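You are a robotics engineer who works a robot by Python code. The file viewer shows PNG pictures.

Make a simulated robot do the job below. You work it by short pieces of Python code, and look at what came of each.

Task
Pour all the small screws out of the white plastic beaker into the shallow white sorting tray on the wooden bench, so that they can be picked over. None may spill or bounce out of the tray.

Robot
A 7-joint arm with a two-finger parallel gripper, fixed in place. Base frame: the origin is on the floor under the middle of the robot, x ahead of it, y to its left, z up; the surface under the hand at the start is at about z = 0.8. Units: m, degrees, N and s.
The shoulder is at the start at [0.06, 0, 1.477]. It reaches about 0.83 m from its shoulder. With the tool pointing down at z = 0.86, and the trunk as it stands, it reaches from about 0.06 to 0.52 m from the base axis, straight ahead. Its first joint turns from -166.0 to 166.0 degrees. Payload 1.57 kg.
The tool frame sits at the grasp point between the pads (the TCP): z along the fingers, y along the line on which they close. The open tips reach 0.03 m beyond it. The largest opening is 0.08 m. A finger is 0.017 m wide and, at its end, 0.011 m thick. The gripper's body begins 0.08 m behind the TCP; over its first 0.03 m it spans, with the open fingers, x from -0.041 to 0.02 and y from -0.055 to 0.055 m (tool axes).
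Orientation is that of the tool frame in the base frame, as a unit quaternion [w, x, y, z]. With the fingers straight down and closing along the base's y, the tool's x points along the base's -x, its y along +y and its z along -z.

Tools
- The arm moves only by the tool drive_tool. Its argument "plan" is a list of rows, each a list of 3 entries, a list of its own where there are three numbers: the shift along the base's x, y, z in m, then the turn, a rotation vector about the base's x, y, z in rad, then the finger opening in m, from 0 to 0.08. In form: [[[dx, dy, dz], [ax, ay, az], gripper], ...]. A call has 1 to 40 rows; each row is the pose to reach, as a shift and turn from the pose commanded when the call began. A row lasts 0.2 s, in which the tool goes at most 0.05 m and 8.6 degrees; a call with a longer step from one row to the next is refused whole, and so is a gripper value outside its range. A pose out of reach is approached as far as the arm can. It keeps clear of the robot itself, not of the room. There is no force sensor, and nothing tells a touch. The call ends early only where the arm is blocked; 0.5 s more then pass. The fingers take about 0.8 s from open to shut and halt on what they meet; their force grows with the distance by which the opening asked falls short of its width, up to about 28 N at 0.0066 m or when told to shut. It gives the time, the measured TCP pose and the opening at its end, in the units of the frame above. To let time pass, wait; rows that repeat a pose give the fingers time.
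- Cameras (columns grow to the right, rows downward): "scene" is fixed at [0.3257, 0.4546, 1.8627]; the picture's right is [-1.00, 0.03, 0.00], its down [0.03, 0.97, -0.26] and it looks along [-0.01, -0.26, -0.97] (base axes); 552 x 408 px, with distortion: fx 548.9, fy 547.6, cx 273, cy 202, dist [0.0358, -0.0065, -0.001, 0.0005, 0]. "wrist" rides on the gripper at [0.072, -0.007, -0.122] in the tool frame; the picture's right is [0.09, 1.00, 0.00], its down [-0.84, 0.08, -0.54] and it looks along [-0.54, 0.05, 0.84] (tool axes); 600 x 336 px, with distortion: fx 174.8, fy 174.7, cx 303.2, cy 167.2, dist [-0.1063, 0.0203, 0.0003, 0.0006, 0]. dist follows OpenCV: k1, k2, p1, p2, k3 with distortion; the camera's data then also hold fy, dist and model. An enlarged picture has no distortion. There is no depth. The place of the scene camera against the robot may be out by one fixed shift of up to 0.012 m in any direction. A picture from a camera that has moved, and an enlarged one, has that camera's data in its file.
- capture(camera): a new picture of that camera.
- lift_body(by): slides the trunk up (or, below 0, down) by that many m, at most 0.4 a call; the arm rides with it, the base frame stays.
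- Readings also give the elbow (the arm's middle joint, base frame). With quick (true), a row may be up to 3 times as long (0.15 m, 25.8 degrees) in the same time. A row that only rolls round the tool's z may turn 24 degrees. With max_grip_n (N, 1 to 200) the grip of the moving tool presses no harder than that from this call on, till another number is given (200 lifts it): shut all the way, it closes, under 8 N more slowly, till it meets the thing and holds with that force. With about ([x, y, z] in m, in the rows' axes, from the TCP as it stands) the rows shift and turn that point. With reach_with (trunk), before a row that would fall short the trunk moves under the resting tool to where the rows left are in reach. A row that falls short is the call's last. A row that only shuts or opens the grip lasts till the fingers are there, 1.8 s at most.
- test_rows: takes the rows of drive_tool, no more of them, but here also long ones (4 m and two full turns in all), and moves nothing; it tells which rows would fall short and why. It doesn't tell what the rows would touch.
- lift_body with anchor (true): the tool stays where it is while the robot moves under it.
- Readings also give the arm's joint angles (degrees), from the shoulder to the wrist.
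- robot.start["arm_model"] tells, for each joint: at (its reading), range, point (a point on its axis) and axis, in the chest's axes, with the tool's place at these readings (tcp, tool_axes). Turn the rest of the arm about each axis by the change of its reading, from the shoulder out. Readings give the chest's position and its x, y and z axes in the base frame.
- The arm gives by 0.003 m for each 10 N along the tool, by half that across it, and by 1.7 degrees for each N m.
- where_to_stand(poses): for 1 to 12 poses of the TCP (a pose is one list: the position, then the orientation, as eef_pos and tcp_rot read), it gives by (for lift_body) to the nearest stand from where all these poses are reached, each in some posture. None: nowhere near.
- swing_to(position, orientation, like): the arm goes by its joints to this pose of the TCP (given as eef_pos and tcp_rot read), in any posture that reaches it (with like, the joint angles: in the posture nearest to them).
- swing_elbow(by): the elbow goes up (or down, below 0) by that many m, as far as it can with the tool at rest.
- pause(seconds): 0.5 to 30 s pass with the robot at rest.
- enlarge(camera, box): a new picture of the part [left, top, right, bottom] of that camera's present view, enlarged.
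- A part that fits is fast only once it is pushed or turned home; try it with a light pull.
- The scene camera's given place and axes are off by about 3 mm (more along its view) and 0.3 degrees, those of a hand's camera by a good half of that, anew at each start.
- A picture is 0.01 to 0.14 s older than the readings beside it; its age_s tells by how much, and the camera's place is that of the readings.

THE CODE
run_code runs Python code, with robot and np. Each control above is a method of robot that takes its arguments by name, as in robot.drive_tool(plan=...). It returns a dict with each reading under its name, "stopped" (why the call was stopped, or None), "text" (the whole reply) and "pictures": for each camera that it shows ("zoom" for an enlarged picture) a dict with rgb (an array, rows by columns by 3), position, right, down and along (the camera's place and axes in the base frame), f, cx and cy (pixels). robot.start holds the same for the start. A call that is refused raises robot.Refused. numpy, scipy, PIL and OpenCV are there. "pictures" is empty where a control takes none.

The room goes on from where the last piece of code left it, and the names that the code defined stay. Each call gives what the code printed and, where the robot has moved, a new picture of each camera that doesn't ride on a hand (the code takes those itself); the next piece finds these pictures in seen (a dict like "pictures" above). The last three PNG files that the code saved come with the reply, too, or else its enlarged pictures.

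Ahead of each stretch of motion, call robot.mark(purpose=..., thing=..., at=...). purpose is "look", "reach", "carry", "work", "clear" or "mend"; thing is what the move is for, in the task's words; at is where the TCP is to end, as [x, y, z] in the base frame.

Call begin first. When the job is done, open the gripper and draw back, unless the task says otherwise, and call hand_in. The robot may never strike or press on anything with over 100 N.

Request:
begin()

```text
The code runs in /workdir/runs/start0.
t: 0.0
eef_pos: [0.45, 0.2045, 1.0977]
tcp_rot: [0.0, 0.0, 1.0, 0.0]
finger_gap: 0.0799
joint angles: [-12.7, 27.0, -20.0, 89.9, 9.9, -115.2, 34.9]
elbow: [0.215, 0.0456, 1.2236]
trunk travel left (down, up): [-0.852, 0.138]
chest position: [0.0003, 0.0003, 1.477]
chest axes: [[1.0, 0.0, 0.0], [0.0, 1.0, 0.0], [0.0, 0.0, 1.0]]
at 0 s; pictures: scene
```

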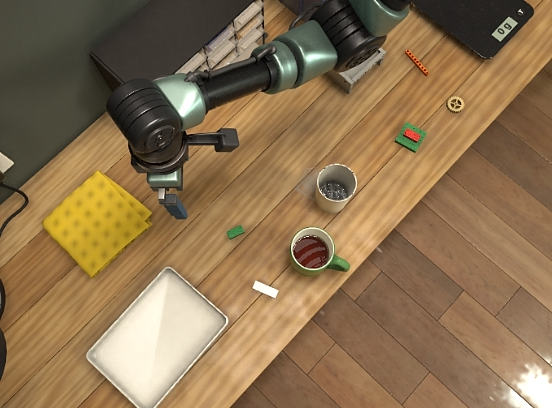

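```python
import numpy as np, cv2
from PIL import Image
print(robot.start.keys())
print(robot.start['arm_model'])
for k,v in robot.start['pictures']['scene'].items():
    if k!='rgb': print(k,v)
s=robot.capture(camera='scene')['pictures']['scene']
Image.fromarray(s['rgb']).resize((1656,1224),Image.LANCZOS).save('scene.png')
w=robot.capture(camera='wrist')['pictures']['wrist']
for k,v in w.items():
    if k!='rgb': print(k,v)
Image.fromarray(w['rgb']).resize((1800,1008),Image.LANCZOS).save('wrist.png')
z=robot.enlarge(camera='scene',box=[275,150,385,290])['pictures']['zoom']
for k,v in z.items():
    if k!='rgb': print(k,v)
print(z['rgb'].shape)
Image.fromarray(z['rgb']).save('z1.png')
```

```text
dict_keys(['stopped', 'text', 't', 'eef_pos', 'tcp_rot', 'finger_gap', 'joint angles', 'elbow', 'trunk travel left (down, up)', 'chest position', 'chest axes', 'pictures', 'arm_model'])
{'at': [-12.71, 26.98, -20.0, 89.93, 9.87, -115.17, 34.91], 'range': [[-164.0, 164.0], [-66.0, 124.0], [-147.0, 147.0], [2.0, 147.0], [-164.0, 164.0], [-115.0, 115.0], [-172.0, 172.0]], 'point': [[0.06, 0.0, 0.09], [0.06, 0.0, 0.0], [0.0998, 0.009, -0.0802], [0.2152, 0.0456, -0.2545], [0.2998, 0.0983, -0.2406], [0.4512, 0.204, -0.1538], [0.4512, 0.204, -0.2238]], 'axis': [[0.0, 0.0, -1.0], [0.22, -0.9755, 0.0], [0.4426, 0.0998, -0.8912], [0.504, -0.8497, 0.1551], [0.7422, 0.5179, 0.4253], [0.5722, -0.8201, 0.0001], [0.0, -0.0001, -1.0]], 'slides': [False, False, False, False, False, False, False], 'tcp': [0.4512, 0.204, -0.3788], 'tool_axes': [[-1.0, 0.0001, 0.0], [0.0001, 1.0, -0.0001], [0.0, -0.0001, -1.0]]}
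position [0.3257 0.4546 1.8627]
right [-0.9997  0.0263  0.    ]
down [ 0.0254  0.9653 -0.2598]
along [-0.0068 -0.2597 -0.9657]
f 548.9
cx 273.0
cy 202.0
fy 547.6
dist [ 0.0358 -0.0065 -0.001   0.0005  0.    ]
model radial
age_s 0.063
position [0.3783 0.196  1.2211]
right [-9.450e-02  9.956e-01 -6.000e-04]
down [0.8363 0.0797 0.5425]
along [ 0.5401  0.0508 -0.8401]
f 174.8
cx 303.2
cy 167.2
fy 174.7
dist [-0.1063  0.0203  0.0003  0.0006  0.    ]
model radial
age_s 0.026
position [0.3257 0.4546 1.8627]
right [-0.9997  0.0263  0.    ]
down [ 0.0254  0.9653 -0.2598]
along [-0.0068 -0.2597 -0.9657]
f 1607.8
cx 109.1
cy 152.5
age_s 0.063
(411, 552, 3)
at 0 s; pictures: scene.png, wrist.png, z1.png
```

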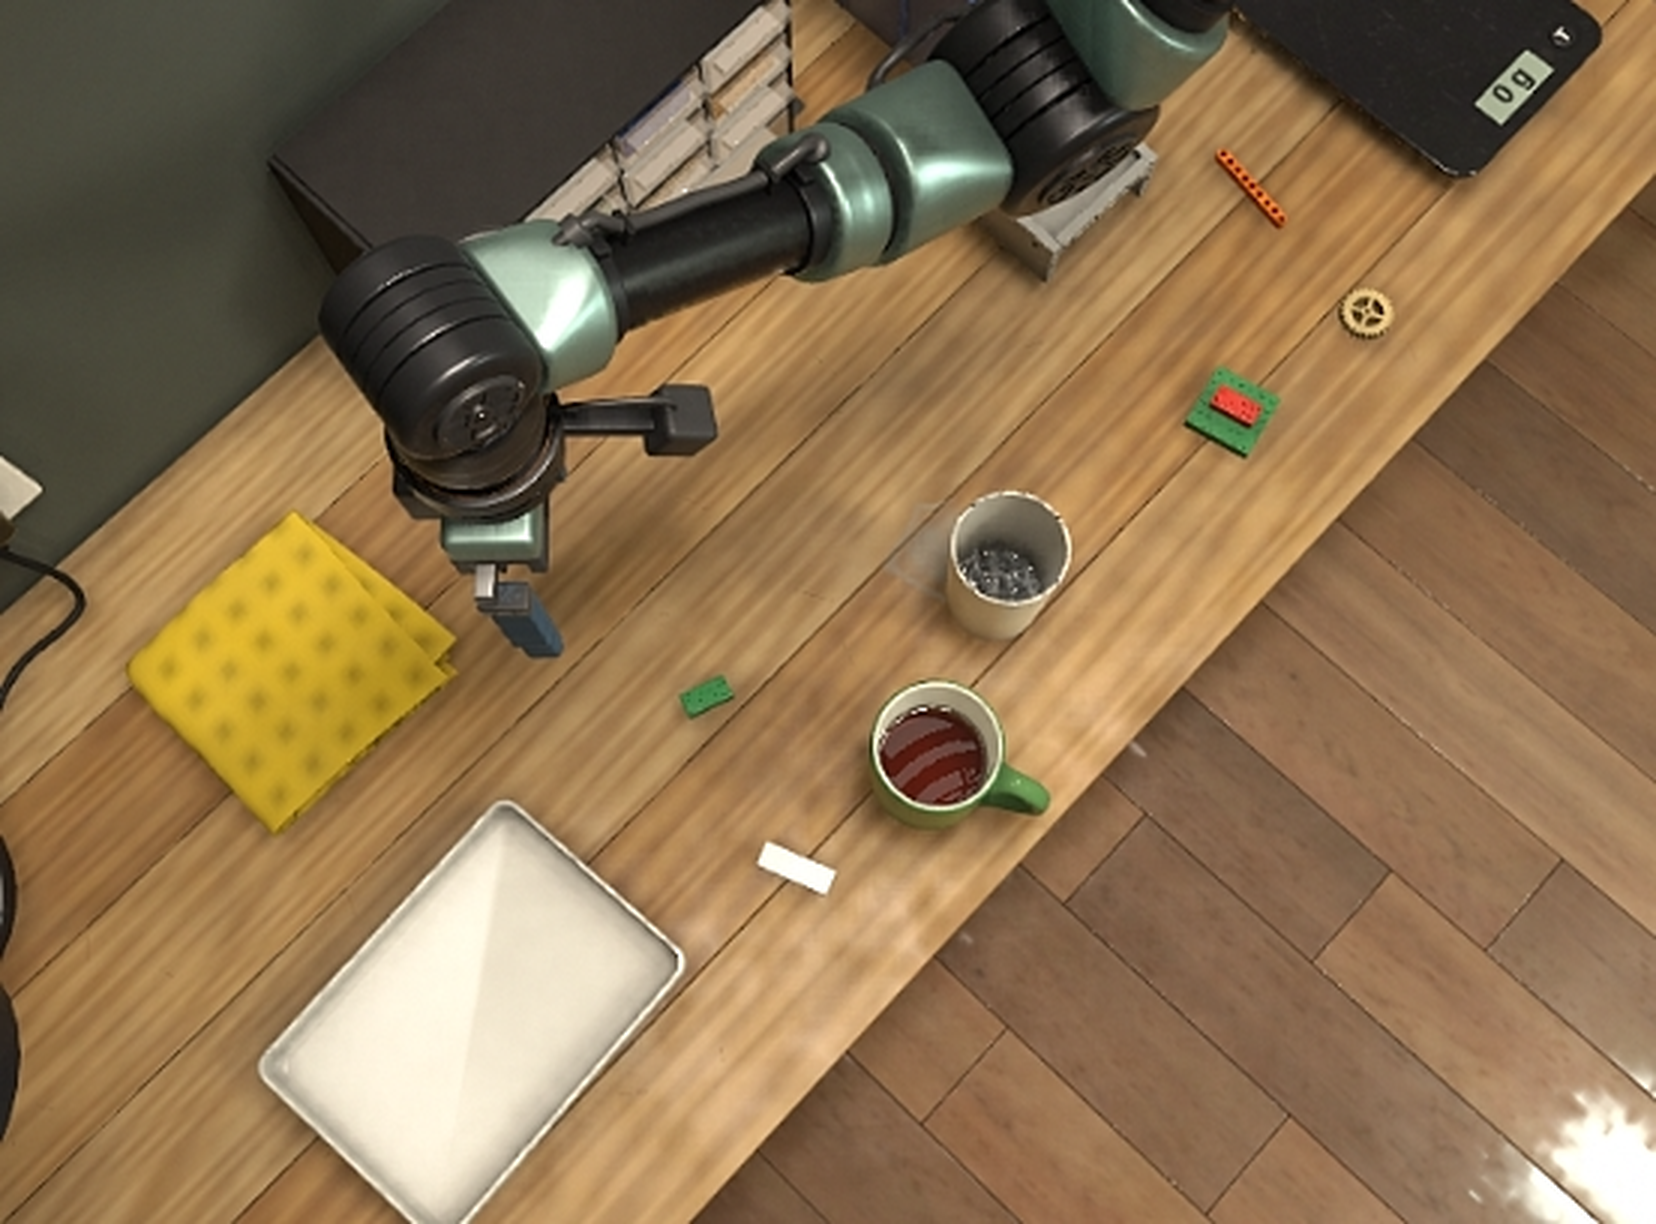

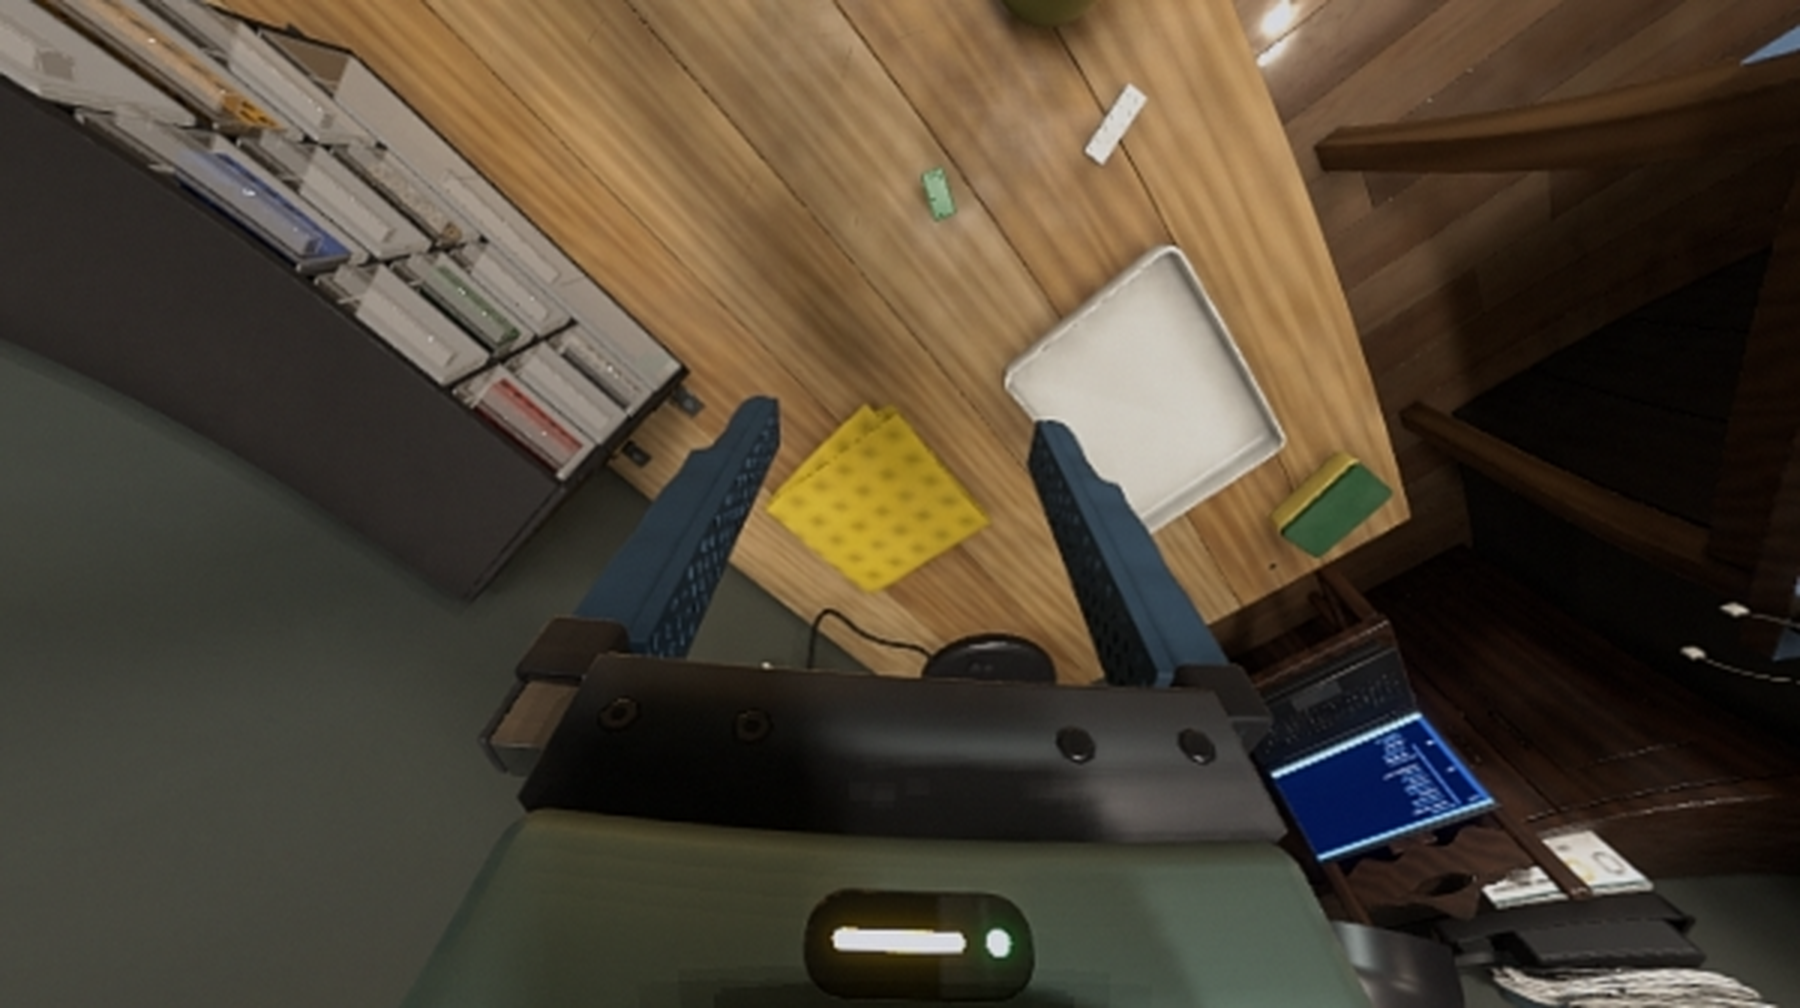

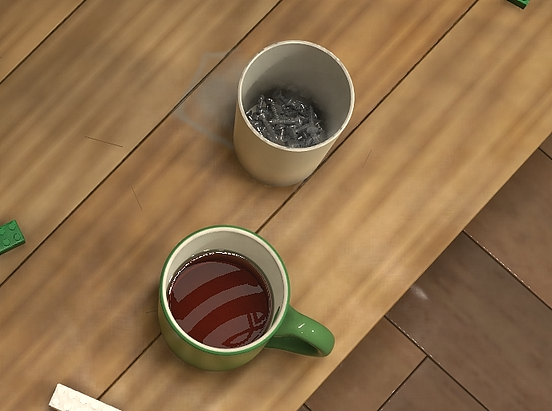

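```python
def ray(c,u,v):
    fx=c['f']; fy=c.get('fy',fx)
    if 'dist' in c and c['dist'] is not None:
        K=np.array([[fx,0,c['cx']],[0,fy,c['cy']],[0,0,1.]])
        p=cv2.undistortPointsIter(np.array([[[u,v]]],float),K,np.array(c['dist'],float),None,None,(3,100,1e-9))[0,0]
    else: p=np.array([(u-c['cx'])/fx,(v-c['cy'])/fy])
    d=np.array(c['along'])+p[0]*np.array(c['right'])+p[1]*np.array(c['down'])
    return np.array(c['position'],float),d/np.linalg.norm(d)
def onz(c,u,v,z):
    o,d=ray(c,u,v); return o+d*(z-o[2])/d[2]
def proj(c,P):
    P=np.atleast_2d(P)-np.array(c['position'])
    X=np.stack([P@np.array(c['right']),P@np.array(c['down']),P@np.array(c['along'])],1)
    fx=c['f']; fy=c.get('fy',fx)
    K=np.array([[fx,0,c['cx']],[0,fy,c['cy']],[0,0,1.]])
    d=np.array(c['dist'],float) if 'dist' in c else np.zeros(5)
    return cv2.projectPoints(X,np.zeros(3),np.zeros(3),K,d)[0][:,0]
def tri(*rs):
    A=np.zeros((3,3));b=np.zeros(3)
    for o,d in rs:
        M=np.eye(3)-np.outer(d,d);A+=M;b+=M@o
    p=np.linalg.solve(A,b)
    return p,[np.linalg.norm((np.eye(3)-np.outer(d,d))@(p-o)) for o,d in rs]
def up(p): return ((p[0]+.5)/3-.5,(p[1]+.5)/3-.5)
s0,w0=s,w
for n,a,b in [('green',(707,696),(938,194)),('white',(797,868),(1116,124)),('trayc1',(503,802),(1006,381)),('trayc2',(684,962),(1175,247)),('ycorner',(279,831),(990,520)),('ycorner2',(295,513),(768,509))]:
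    print(n,tri(ray(s0,*up(a)),ray(w0,*up(b))))
zb=robot.enlarge(camera='scene',box=[290,155,382,223])['pictures']['zoom']
Image.fromarray(zb['rgb']).resize((552*3,zb['rgb'].shape[0]*3),Image.LANCZOS).save('zb.png')
zt=robot.enlarge(camera='scene',box=[60,255,260,408])['pictures']['zoom']
Image.fromarray(zt['rgb']).resize((552*3,zt['rgb'].shape[0]*3),Image.LANCZOS).save('zt.png')
zw=robot.enlarge(camera='wrist',box=[290,0,490,200])['pictures']['zoom']
print(zw['rgb'].shape)
Image.fromarray(zw['rgb']).resize((zw['rgb'].shape[1]*3,zw['rgb'].shape[0]*3),Image.LANCZOS).save('zw.png')
for q in (zb,zt,zw): print({k:v for k,v in q.items() if k!='rgb'})
```

```text
green (array([0.39206177, 0.21869779, 0.76148005]), [np.float64(0.0047042868967981525), np.float64(0.004704286896798106)])
white (array([0.33209412, 0.33861914, 0.78495417]), [np.float64(0.00584816163950961), np.float64(0.005848161639509741)])
trayc1 (array([0.52796604, 0.29260238, 0.78365176]), [np.float64(0.001859007388366057), np.float64(0.0018590073883661866)])
trayc2 (array([0.4053729 , 0.39877065, 0.8006304 ]), [np.float64(0.004678571128317091), np.float64(0.004678571128317099)])
ycorner (array([0.67656762, 0.30614872, 0.77821803]), [np.float64(6.117257321794032e-05), np.float64(6.117257321789072e-05)])
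ycorner2 (array([0.67723775, 0.08469206, 0.78624513]), [np.float64(0.004114462028024458), np.float64(0.004114462028024382)])
(332, 600, 3)
{'position': array([0.3257, 0.4546, 1.8627]), 'right': array([-0.9997,  0.0263,  0.    ]), 'down': array([ 0.0254,  0.9653, -0.2598]), 'along': array([-0.0068, -0.2597, -0.9657]), 'f': 3297.9, 'cx': -102.0, 'cy': 283.5, 'age_s': 0.063}
{'position': array([0.3257, 0.4546, 1.8627]), 'right': array([-0.9997,  0.0263,  0.    ]), 'down': array([ 0.0254,  0.9653, -0.2598]), 'along': array([-0.0068, -0.2597, -0.9657]), 'f': 1475.4, 'cx': 578.3, 'cy': -142.4, 'age_s': 0.063}
{'position': array([0.3783, 0.196 , 1.2211]), 'right': array([-9.450e-02,  9.956e-01, -6.000e-04]), 'down': array([0.8363, 0.0797, 0.5425]), 'along': array([ 0.5401,  0.0508, -0.8401]), 'f': 251.2, 'cx': 155.0, 'cy': 278.9, 'age_s': 0.026}
at 0 s; pictures: zb.png, zt.png, zw.png
```

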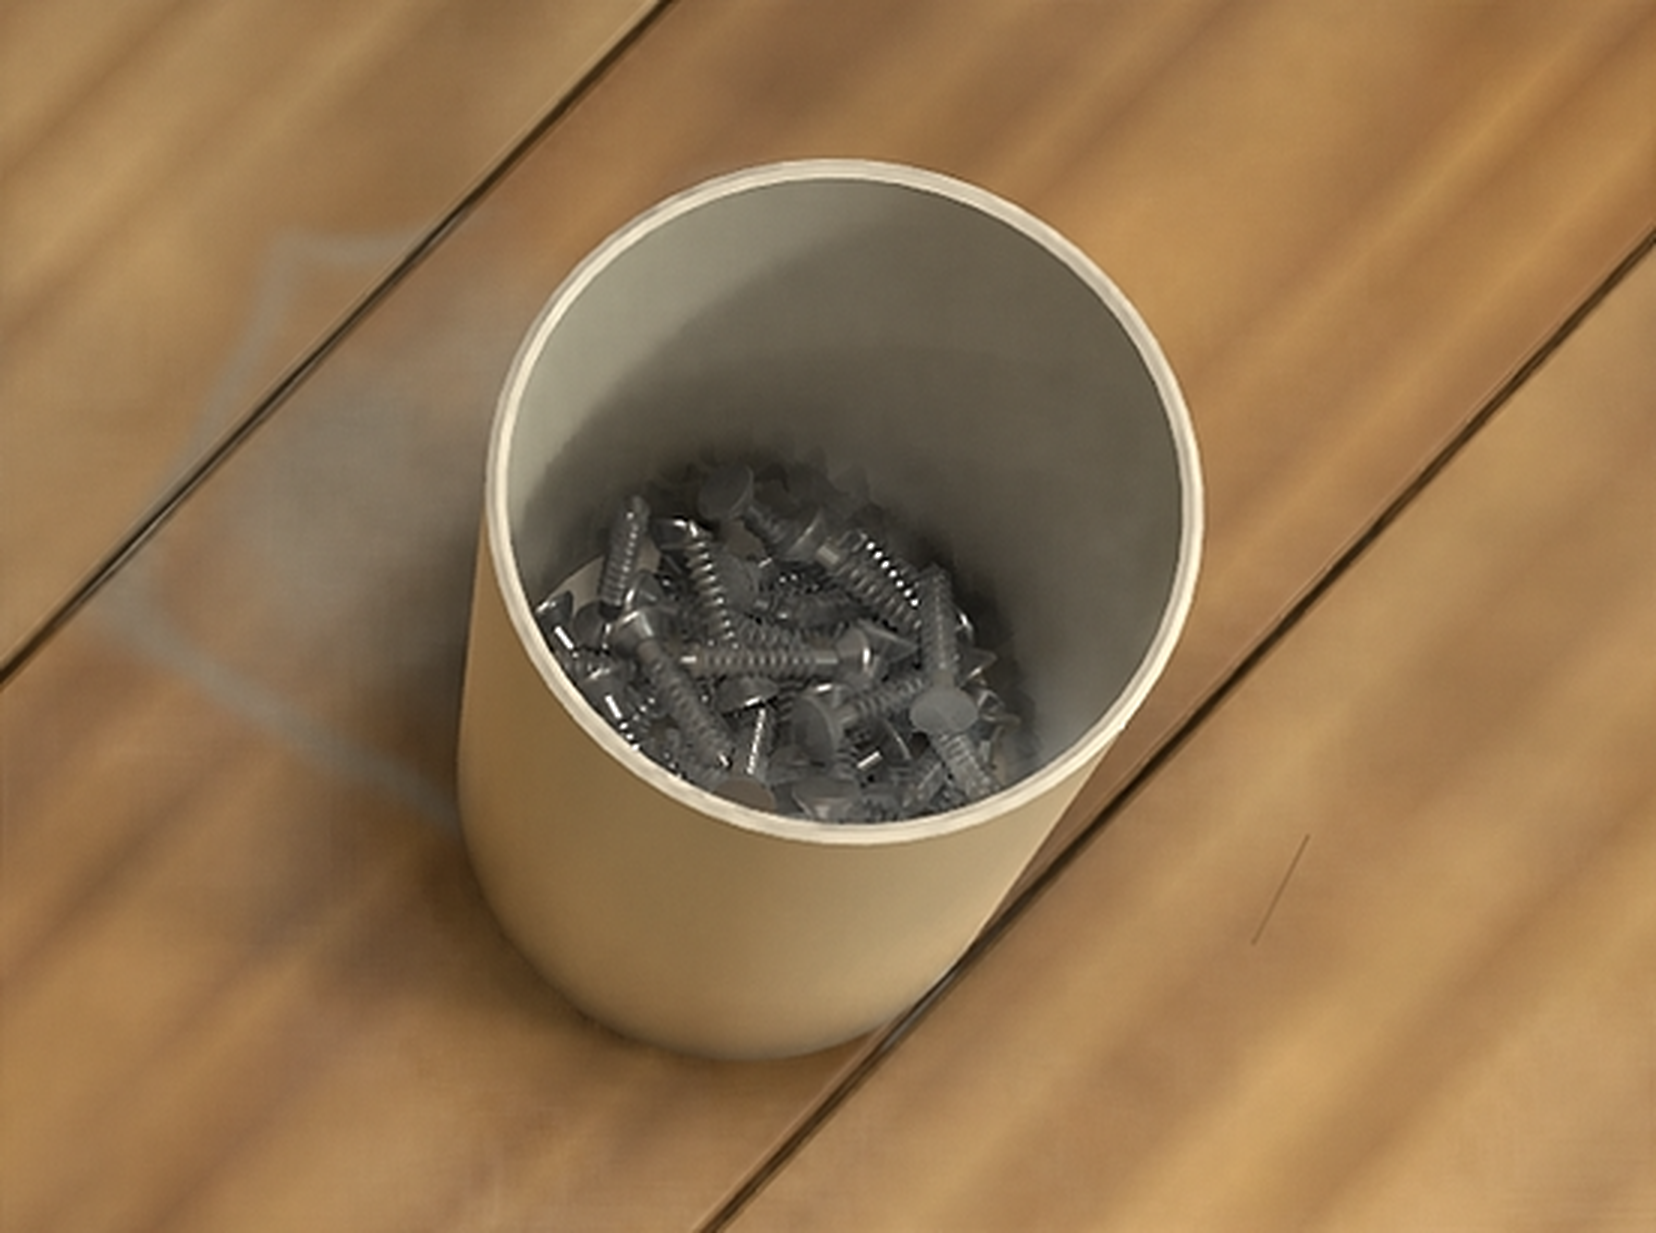

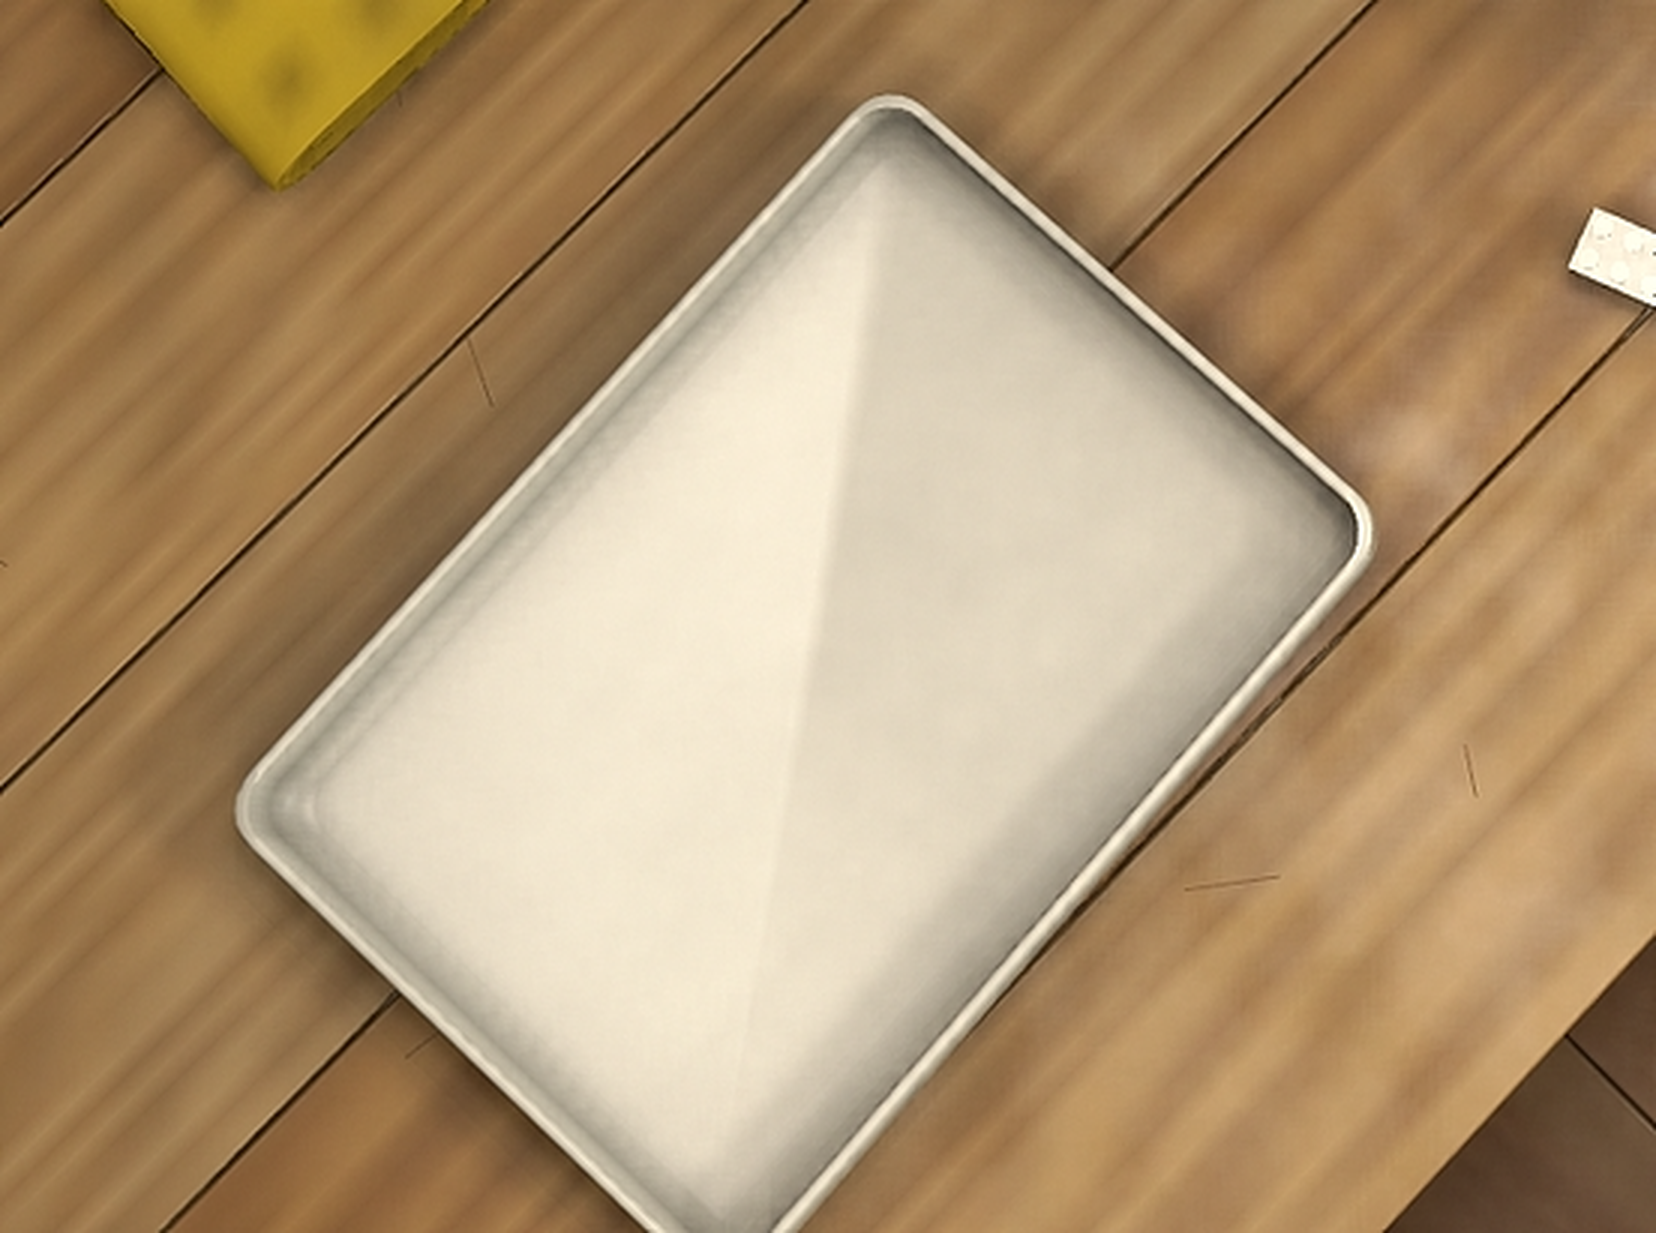

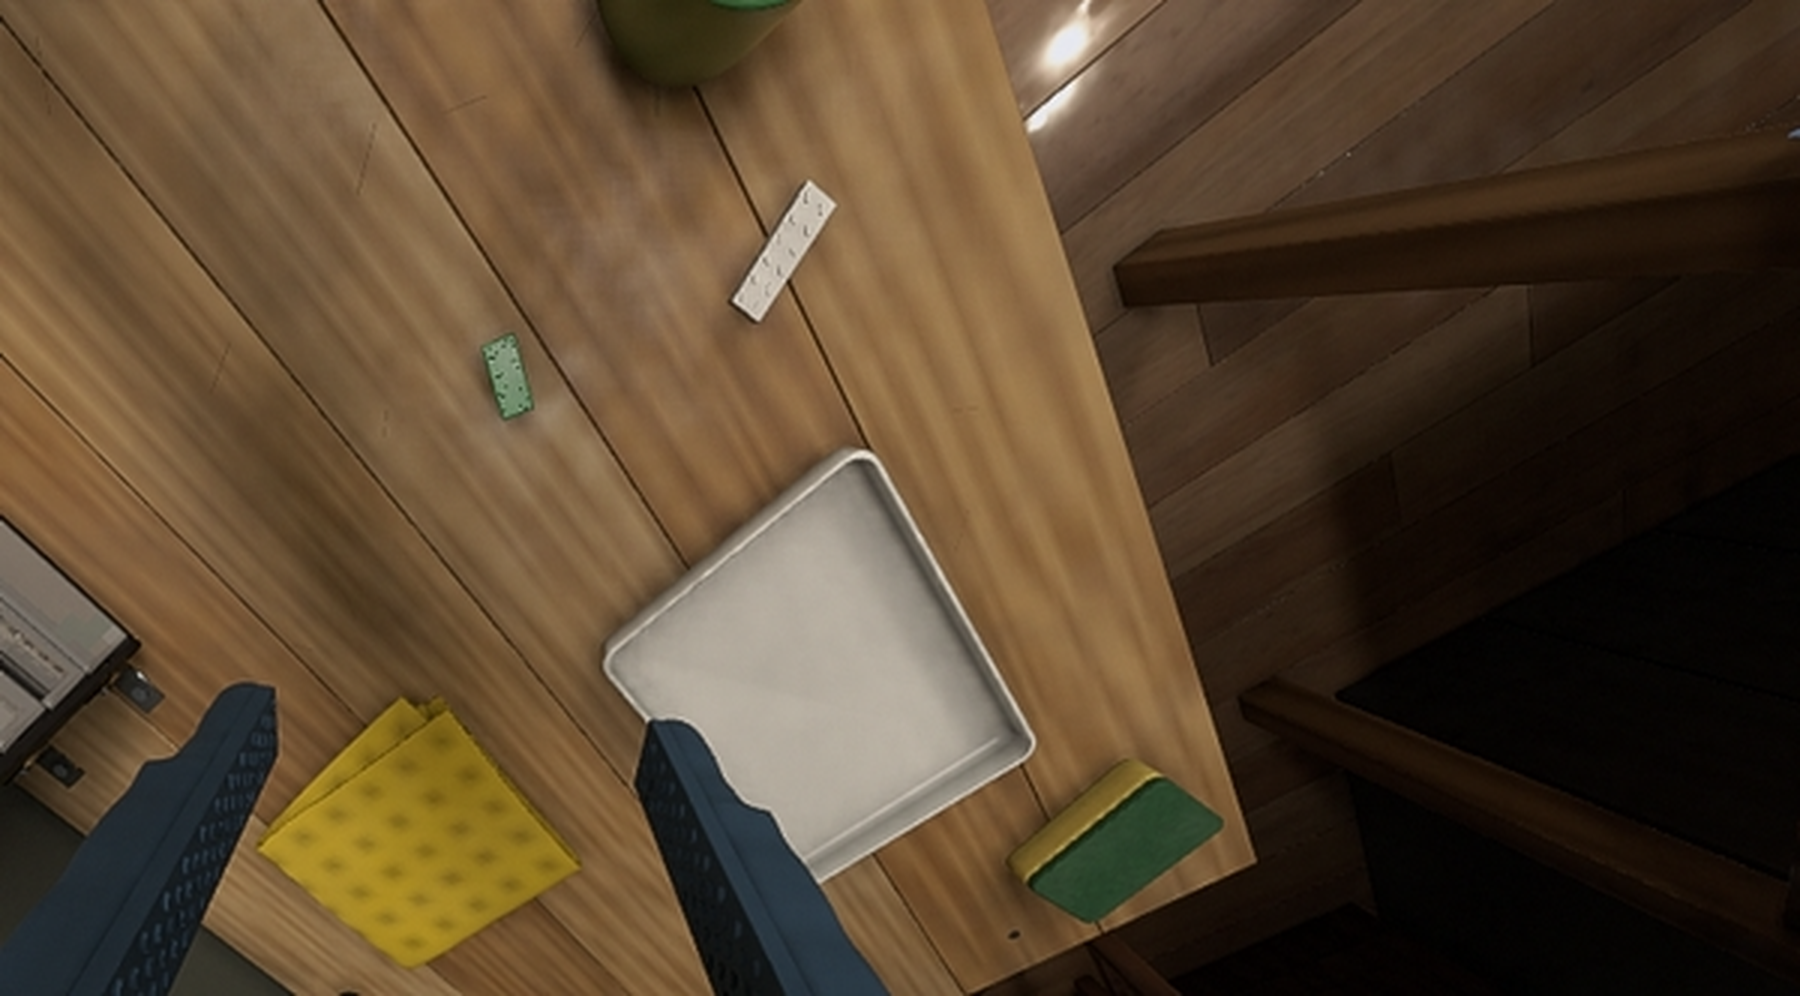

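```python
def Z(cam,box,name,k=3):
    q=robot.enlarge(camera=cam,box=box)['pictures']['zoom']
    im=Image.fromarray(q['rgb']); im.resize((im.width*k,im.height*k),Image.LANCZOS).save(name)
    return q
za=Z('scene',[195,205,305,310],'za.png')
zc=Z('wrist',[295,15,405,95],'zc.png')
zd=Z('scene',[125,150,217,230],'zd.png')
```

```text
at 0 s; pictures: za.png, zc.png, zd.png
```

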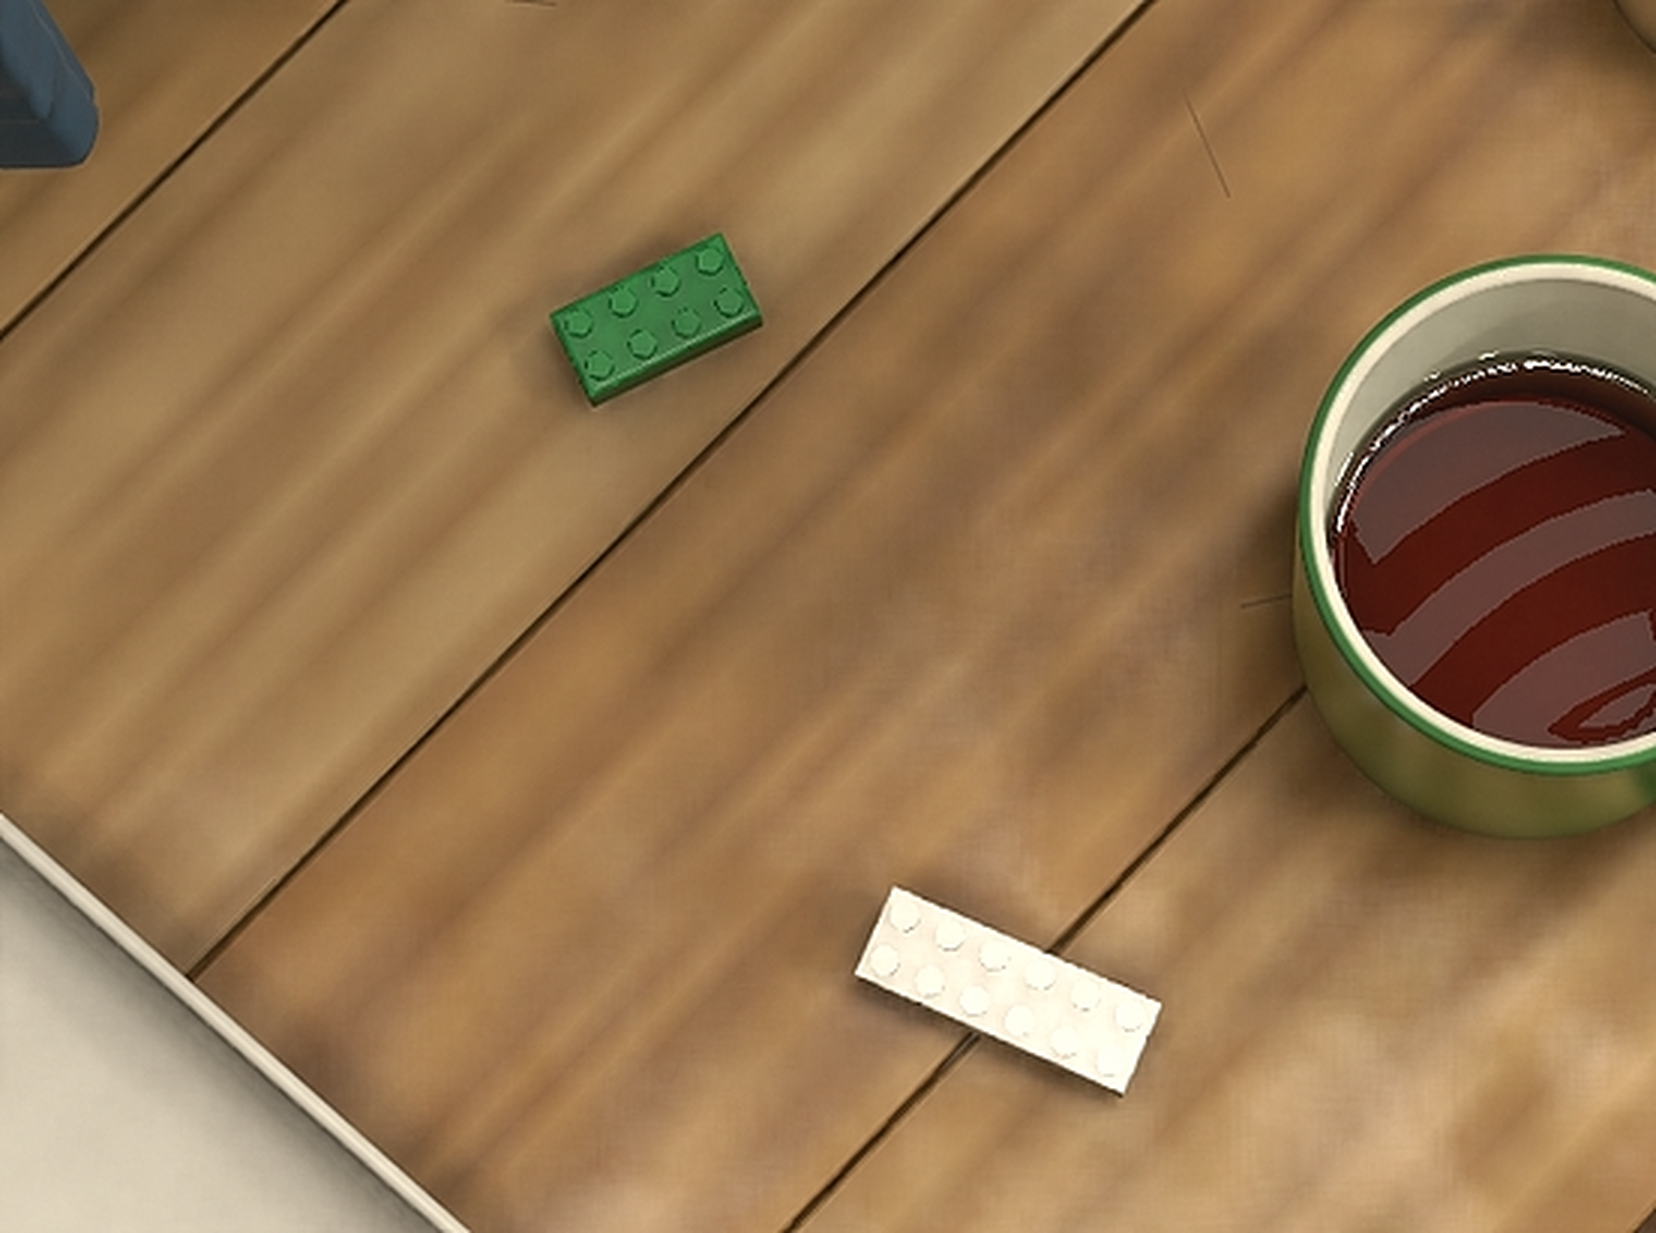

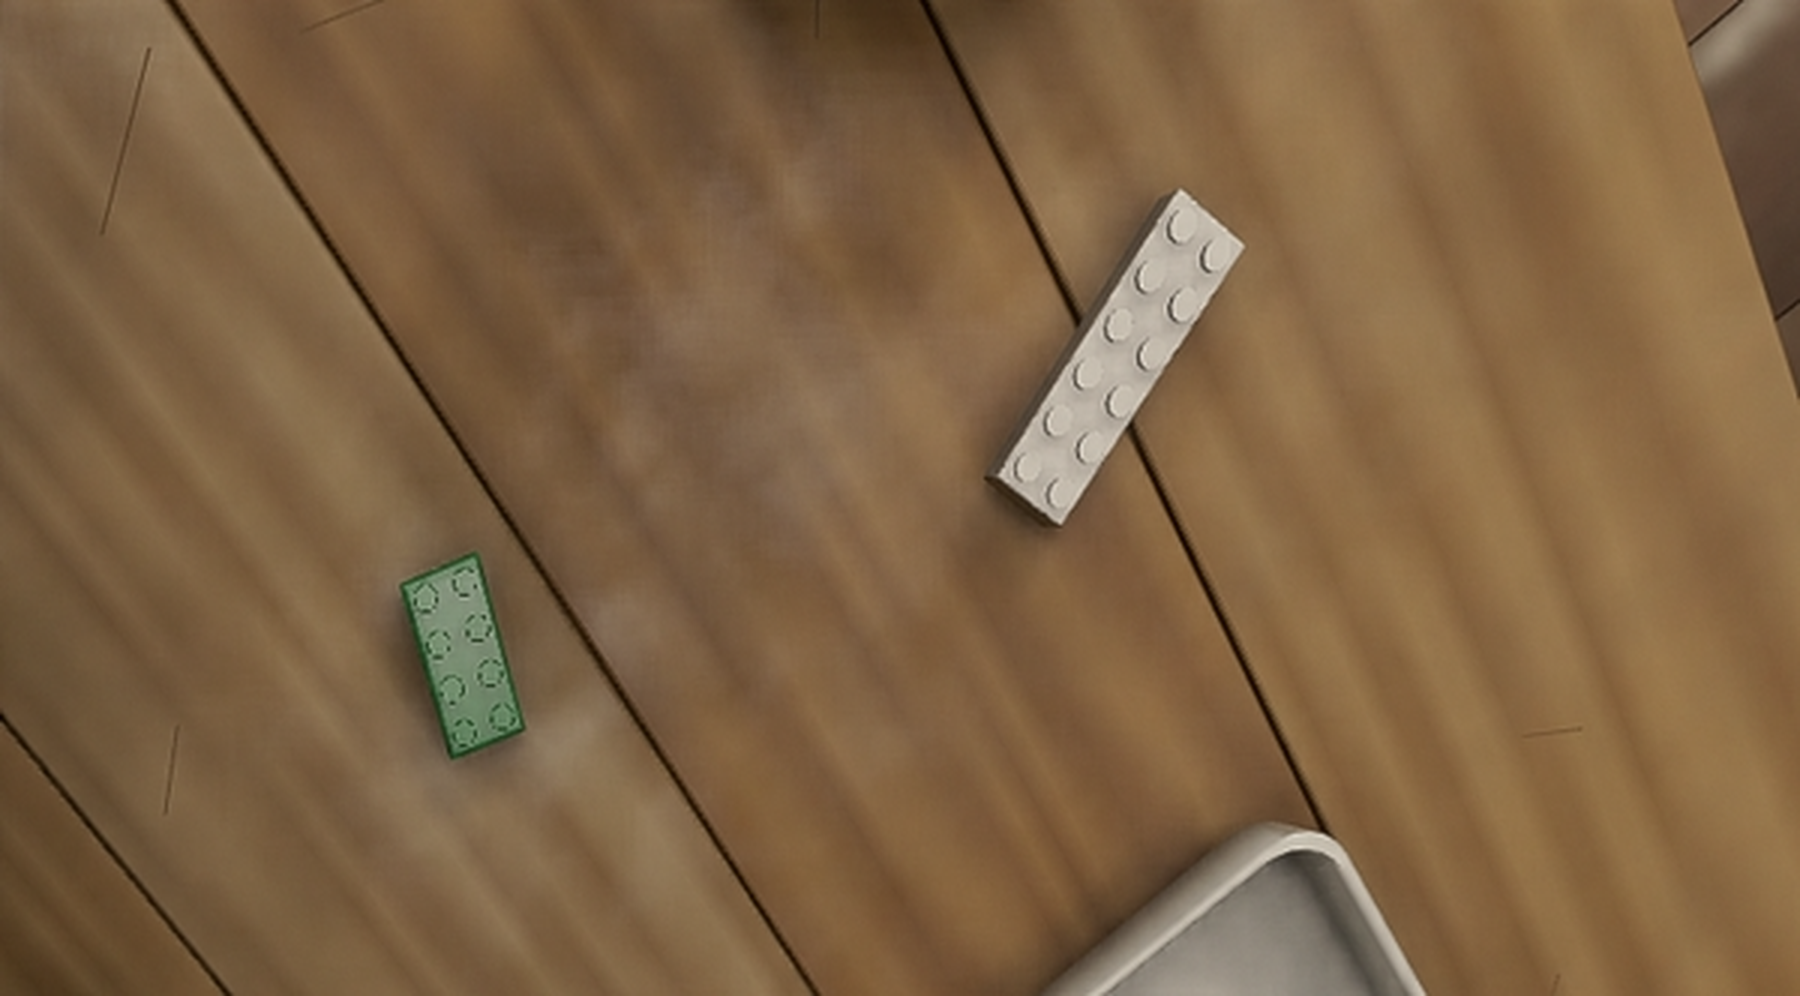

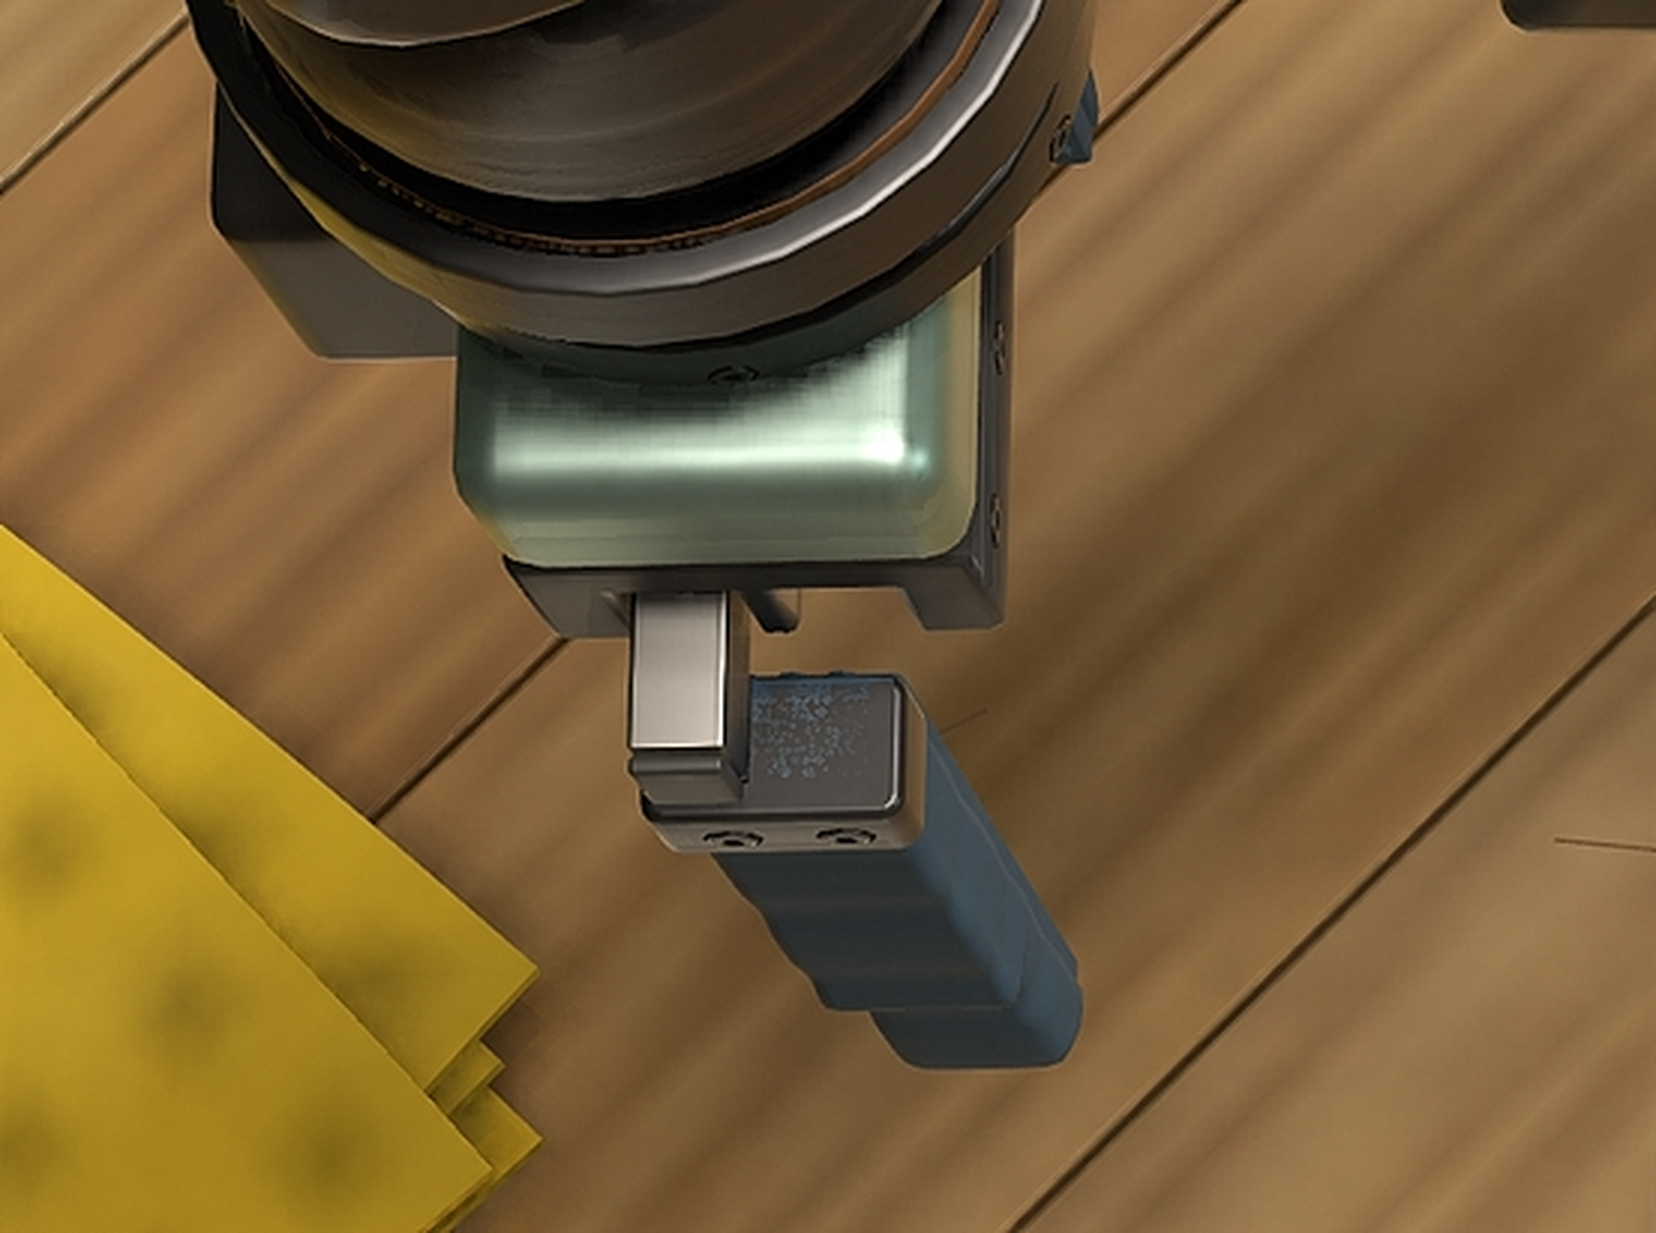

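```python
from scipy.optimize import least_squares
from scipy.spatial.transform import Rotation as Rot
def P(c,p,z): return onz(c,*up(p),z)
for z in (0.76,0.77,0.78,0.79,0.80):
    print(z,'white scene',np.linalg.norm(P(za,(905,917),z)-P(za,(1129,1015),z)),'wrist',np.linalg.norm(P(zc,(1027,467),z)-P(zc,(1182,225),z)),np.linalg.norm(P(zc,(1059,493),z)-P(zc,(1216,255),z)),
      'green',np.linalg.norm(P(za,(579,323),z)-P(za,(709,260),z)),np.linalg.norm(P(zc,(463,733),z)-P(zc,(426,598),z)))
pairs=[('w',za,(905,917),zc,(1027,467)),('w',za,(884,962),zc,(1059,493)),('w',za,(1129,1015),zc,(1182,225)),('w',za,(1108,1060),zc,(1216,255)),
('g',za,(579,323),zc,(463,733)),('g',za,(709,260),zc,(426,598)),('g',za,(598,365),zc,(502,718)),('g',za,(729,302),zc,(465,582)),
('t',za,(1240,606),zc,(817,38)),('t',za,(1230,197),zc,(385,0)),('t',zd,(1556,840),zc,(165,815)),('t',zt,(1465,745),zc,(1525,737)),('t',zt,(1477,797),zc,(1582,729)),
('y',zd,(538,971),zw,(403,698)),('y2',zt,(278,188),zw,(580,868))]
for n,c1,a,c2,b in pairs:
    print(n,tri(ray(c1,*up(a)),ray(c2,*up(b))), P(c1,a,.785)[:2]-P(c2,b,.785)[:2])
# finger in scene
for Pp in ([0.45-0.0085,0.2045+0.04,1.0677],[0.45+0.0085,0.2045+0.051,1.0677],[0.45-0.0085,0.2045+0.051,1.0677],[0.45-0.0085,0.2045-0.04,1.0677]):
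    print(Pp,(proj(zd,Pp)+.5)*3-.5)
```

```text
0.76 white scene 0.04167939252261749 wrist 0.045080073226463284 0.045104484622649876 green 0.025225105238611694 0.026900341018187925
0.77 white scene 0.04130141671303539 wrist 0.044102409526041164 0.04412629150569801 green 0.024996347596110444 0.026316946070927327
0.78 white scene 0.040923440903453255 wrist 0.0431247458256191 0.043148098388746184 green 0.024767589953609278 0.025733551123666615
0.79 white scene 0.040545465093871205 wrist 0.042147082125196904 0.04216990527179434 green 0.02453883231110799 0.025150156176406004
0.8 white scene 0.0401674892842891 wrist 0.04116941842477486 0.041191712154842436 green 0.02431007466860676 0.024566761229145393
w (array([0.34973911, 0.32672467, 0.78242347]), [np.float64(0.005187491948354939), np.float64(0.005187491948355012)]) [0.00979683 0.00358576]
w (array([0.35333099, 0.33422043, 0.78264783]), [np.float64(0.005212379395938224), np.float64(0.005212379395938306)]) [0.00991799 0.00337107]
w (array([0.31225309, 0.34373046, 0.78759055]), [np.float64(0.005894901489027877), np.float64(0.005894901489027895)]) [0.01153164 0.00280687]
w (array([0.3159345 , 0.3512017 , 0.78823575]), [np.float64(0.005857693040630389), np.float64(0.00585769304063044)]) [0.01160946 0.0022742 ]
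g (array([0.40613658, 0.22082577, 0.76360653]), [np.float64(0.004066127550134763), np.float64(0.0040661275501346844)]) [0.00758095 0.00640699]
g (array([0.38249207, 0.21033654, 0.76760314]), [np.float64(0.004819193195257916), np.float64(0.0048191931952578475)]) [0.00840249 0.00650866]
g (array([0.40247948, 0.22892083, 0.76666623]), [np.float64(0.00423812128551453), np.float64(0.004238121285514582)]) [0.00789191 0.00595919]
g (array([0.37894861, 0.21821364, 0.76934841]), [np.float64(0.004884855965449375), np.float64(0.0048848559654494925)]) [0.00853364 0.00635239]
t (array([0.29142694, 0.2730586 , 0.77727725]), [np.float64(0.006290848621069681), np.float64(0.006290848621069689)]) [0.00971845 0.00857951]
t (array([0.29020452, 0.19559823, 0.758221  ]), [np.float64(0.007304576075062078), np.float64(0.007304576075061901)]) [0.00680816 0.01518063]
t (array([0.43150269, 0.151579  , 0.72596235]), [np.float64(0.0030959081586144116), np.float64(0.0030959081586143227)]) [0.00653521 0.01016498]
t (array([0.38510283, 0.4479919 , 0.7781628 ]), [np.float64(0.004675172188754422), np.float64(0.004675172188754489)]) [0.00893982 0.00495105]
t (array([0.38246679, 0.45992793, 0.77748956]), [np.float64(0.004641605115980686), np.float64(0.004641605115980678)]) [0.00880639 0.00547861]
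y (array([0.56955037, 0.17396458, 0.7601719 ]), [np.float64(0.0016193431042831254), np.float64(0.001619343104283071)]) [0.00237929 0.00734413]
y2 (array([0.68019204, 0.30786285, 0.7773379 ]), [np.float64(0.0016026264264992496), np.float64(0.0016026264264992368)]) [1.12829036e-05 4.96143801e-03]
[0.4415, 0.2445, 1.0677] [[1148.61636637  869.91999137]]
[0.4585, 0.2555, 1.0677] [[971.92822399 984.04952933]]
[0.4415, 0.2555, 1.0677] [[1147.25128406  979.57429807]]
[0.4415, 0.16449999999999998, 1.0677] [[1158.26568244   94.80990973]]
at 0 s; pictures: none, as the robot has not moved
```

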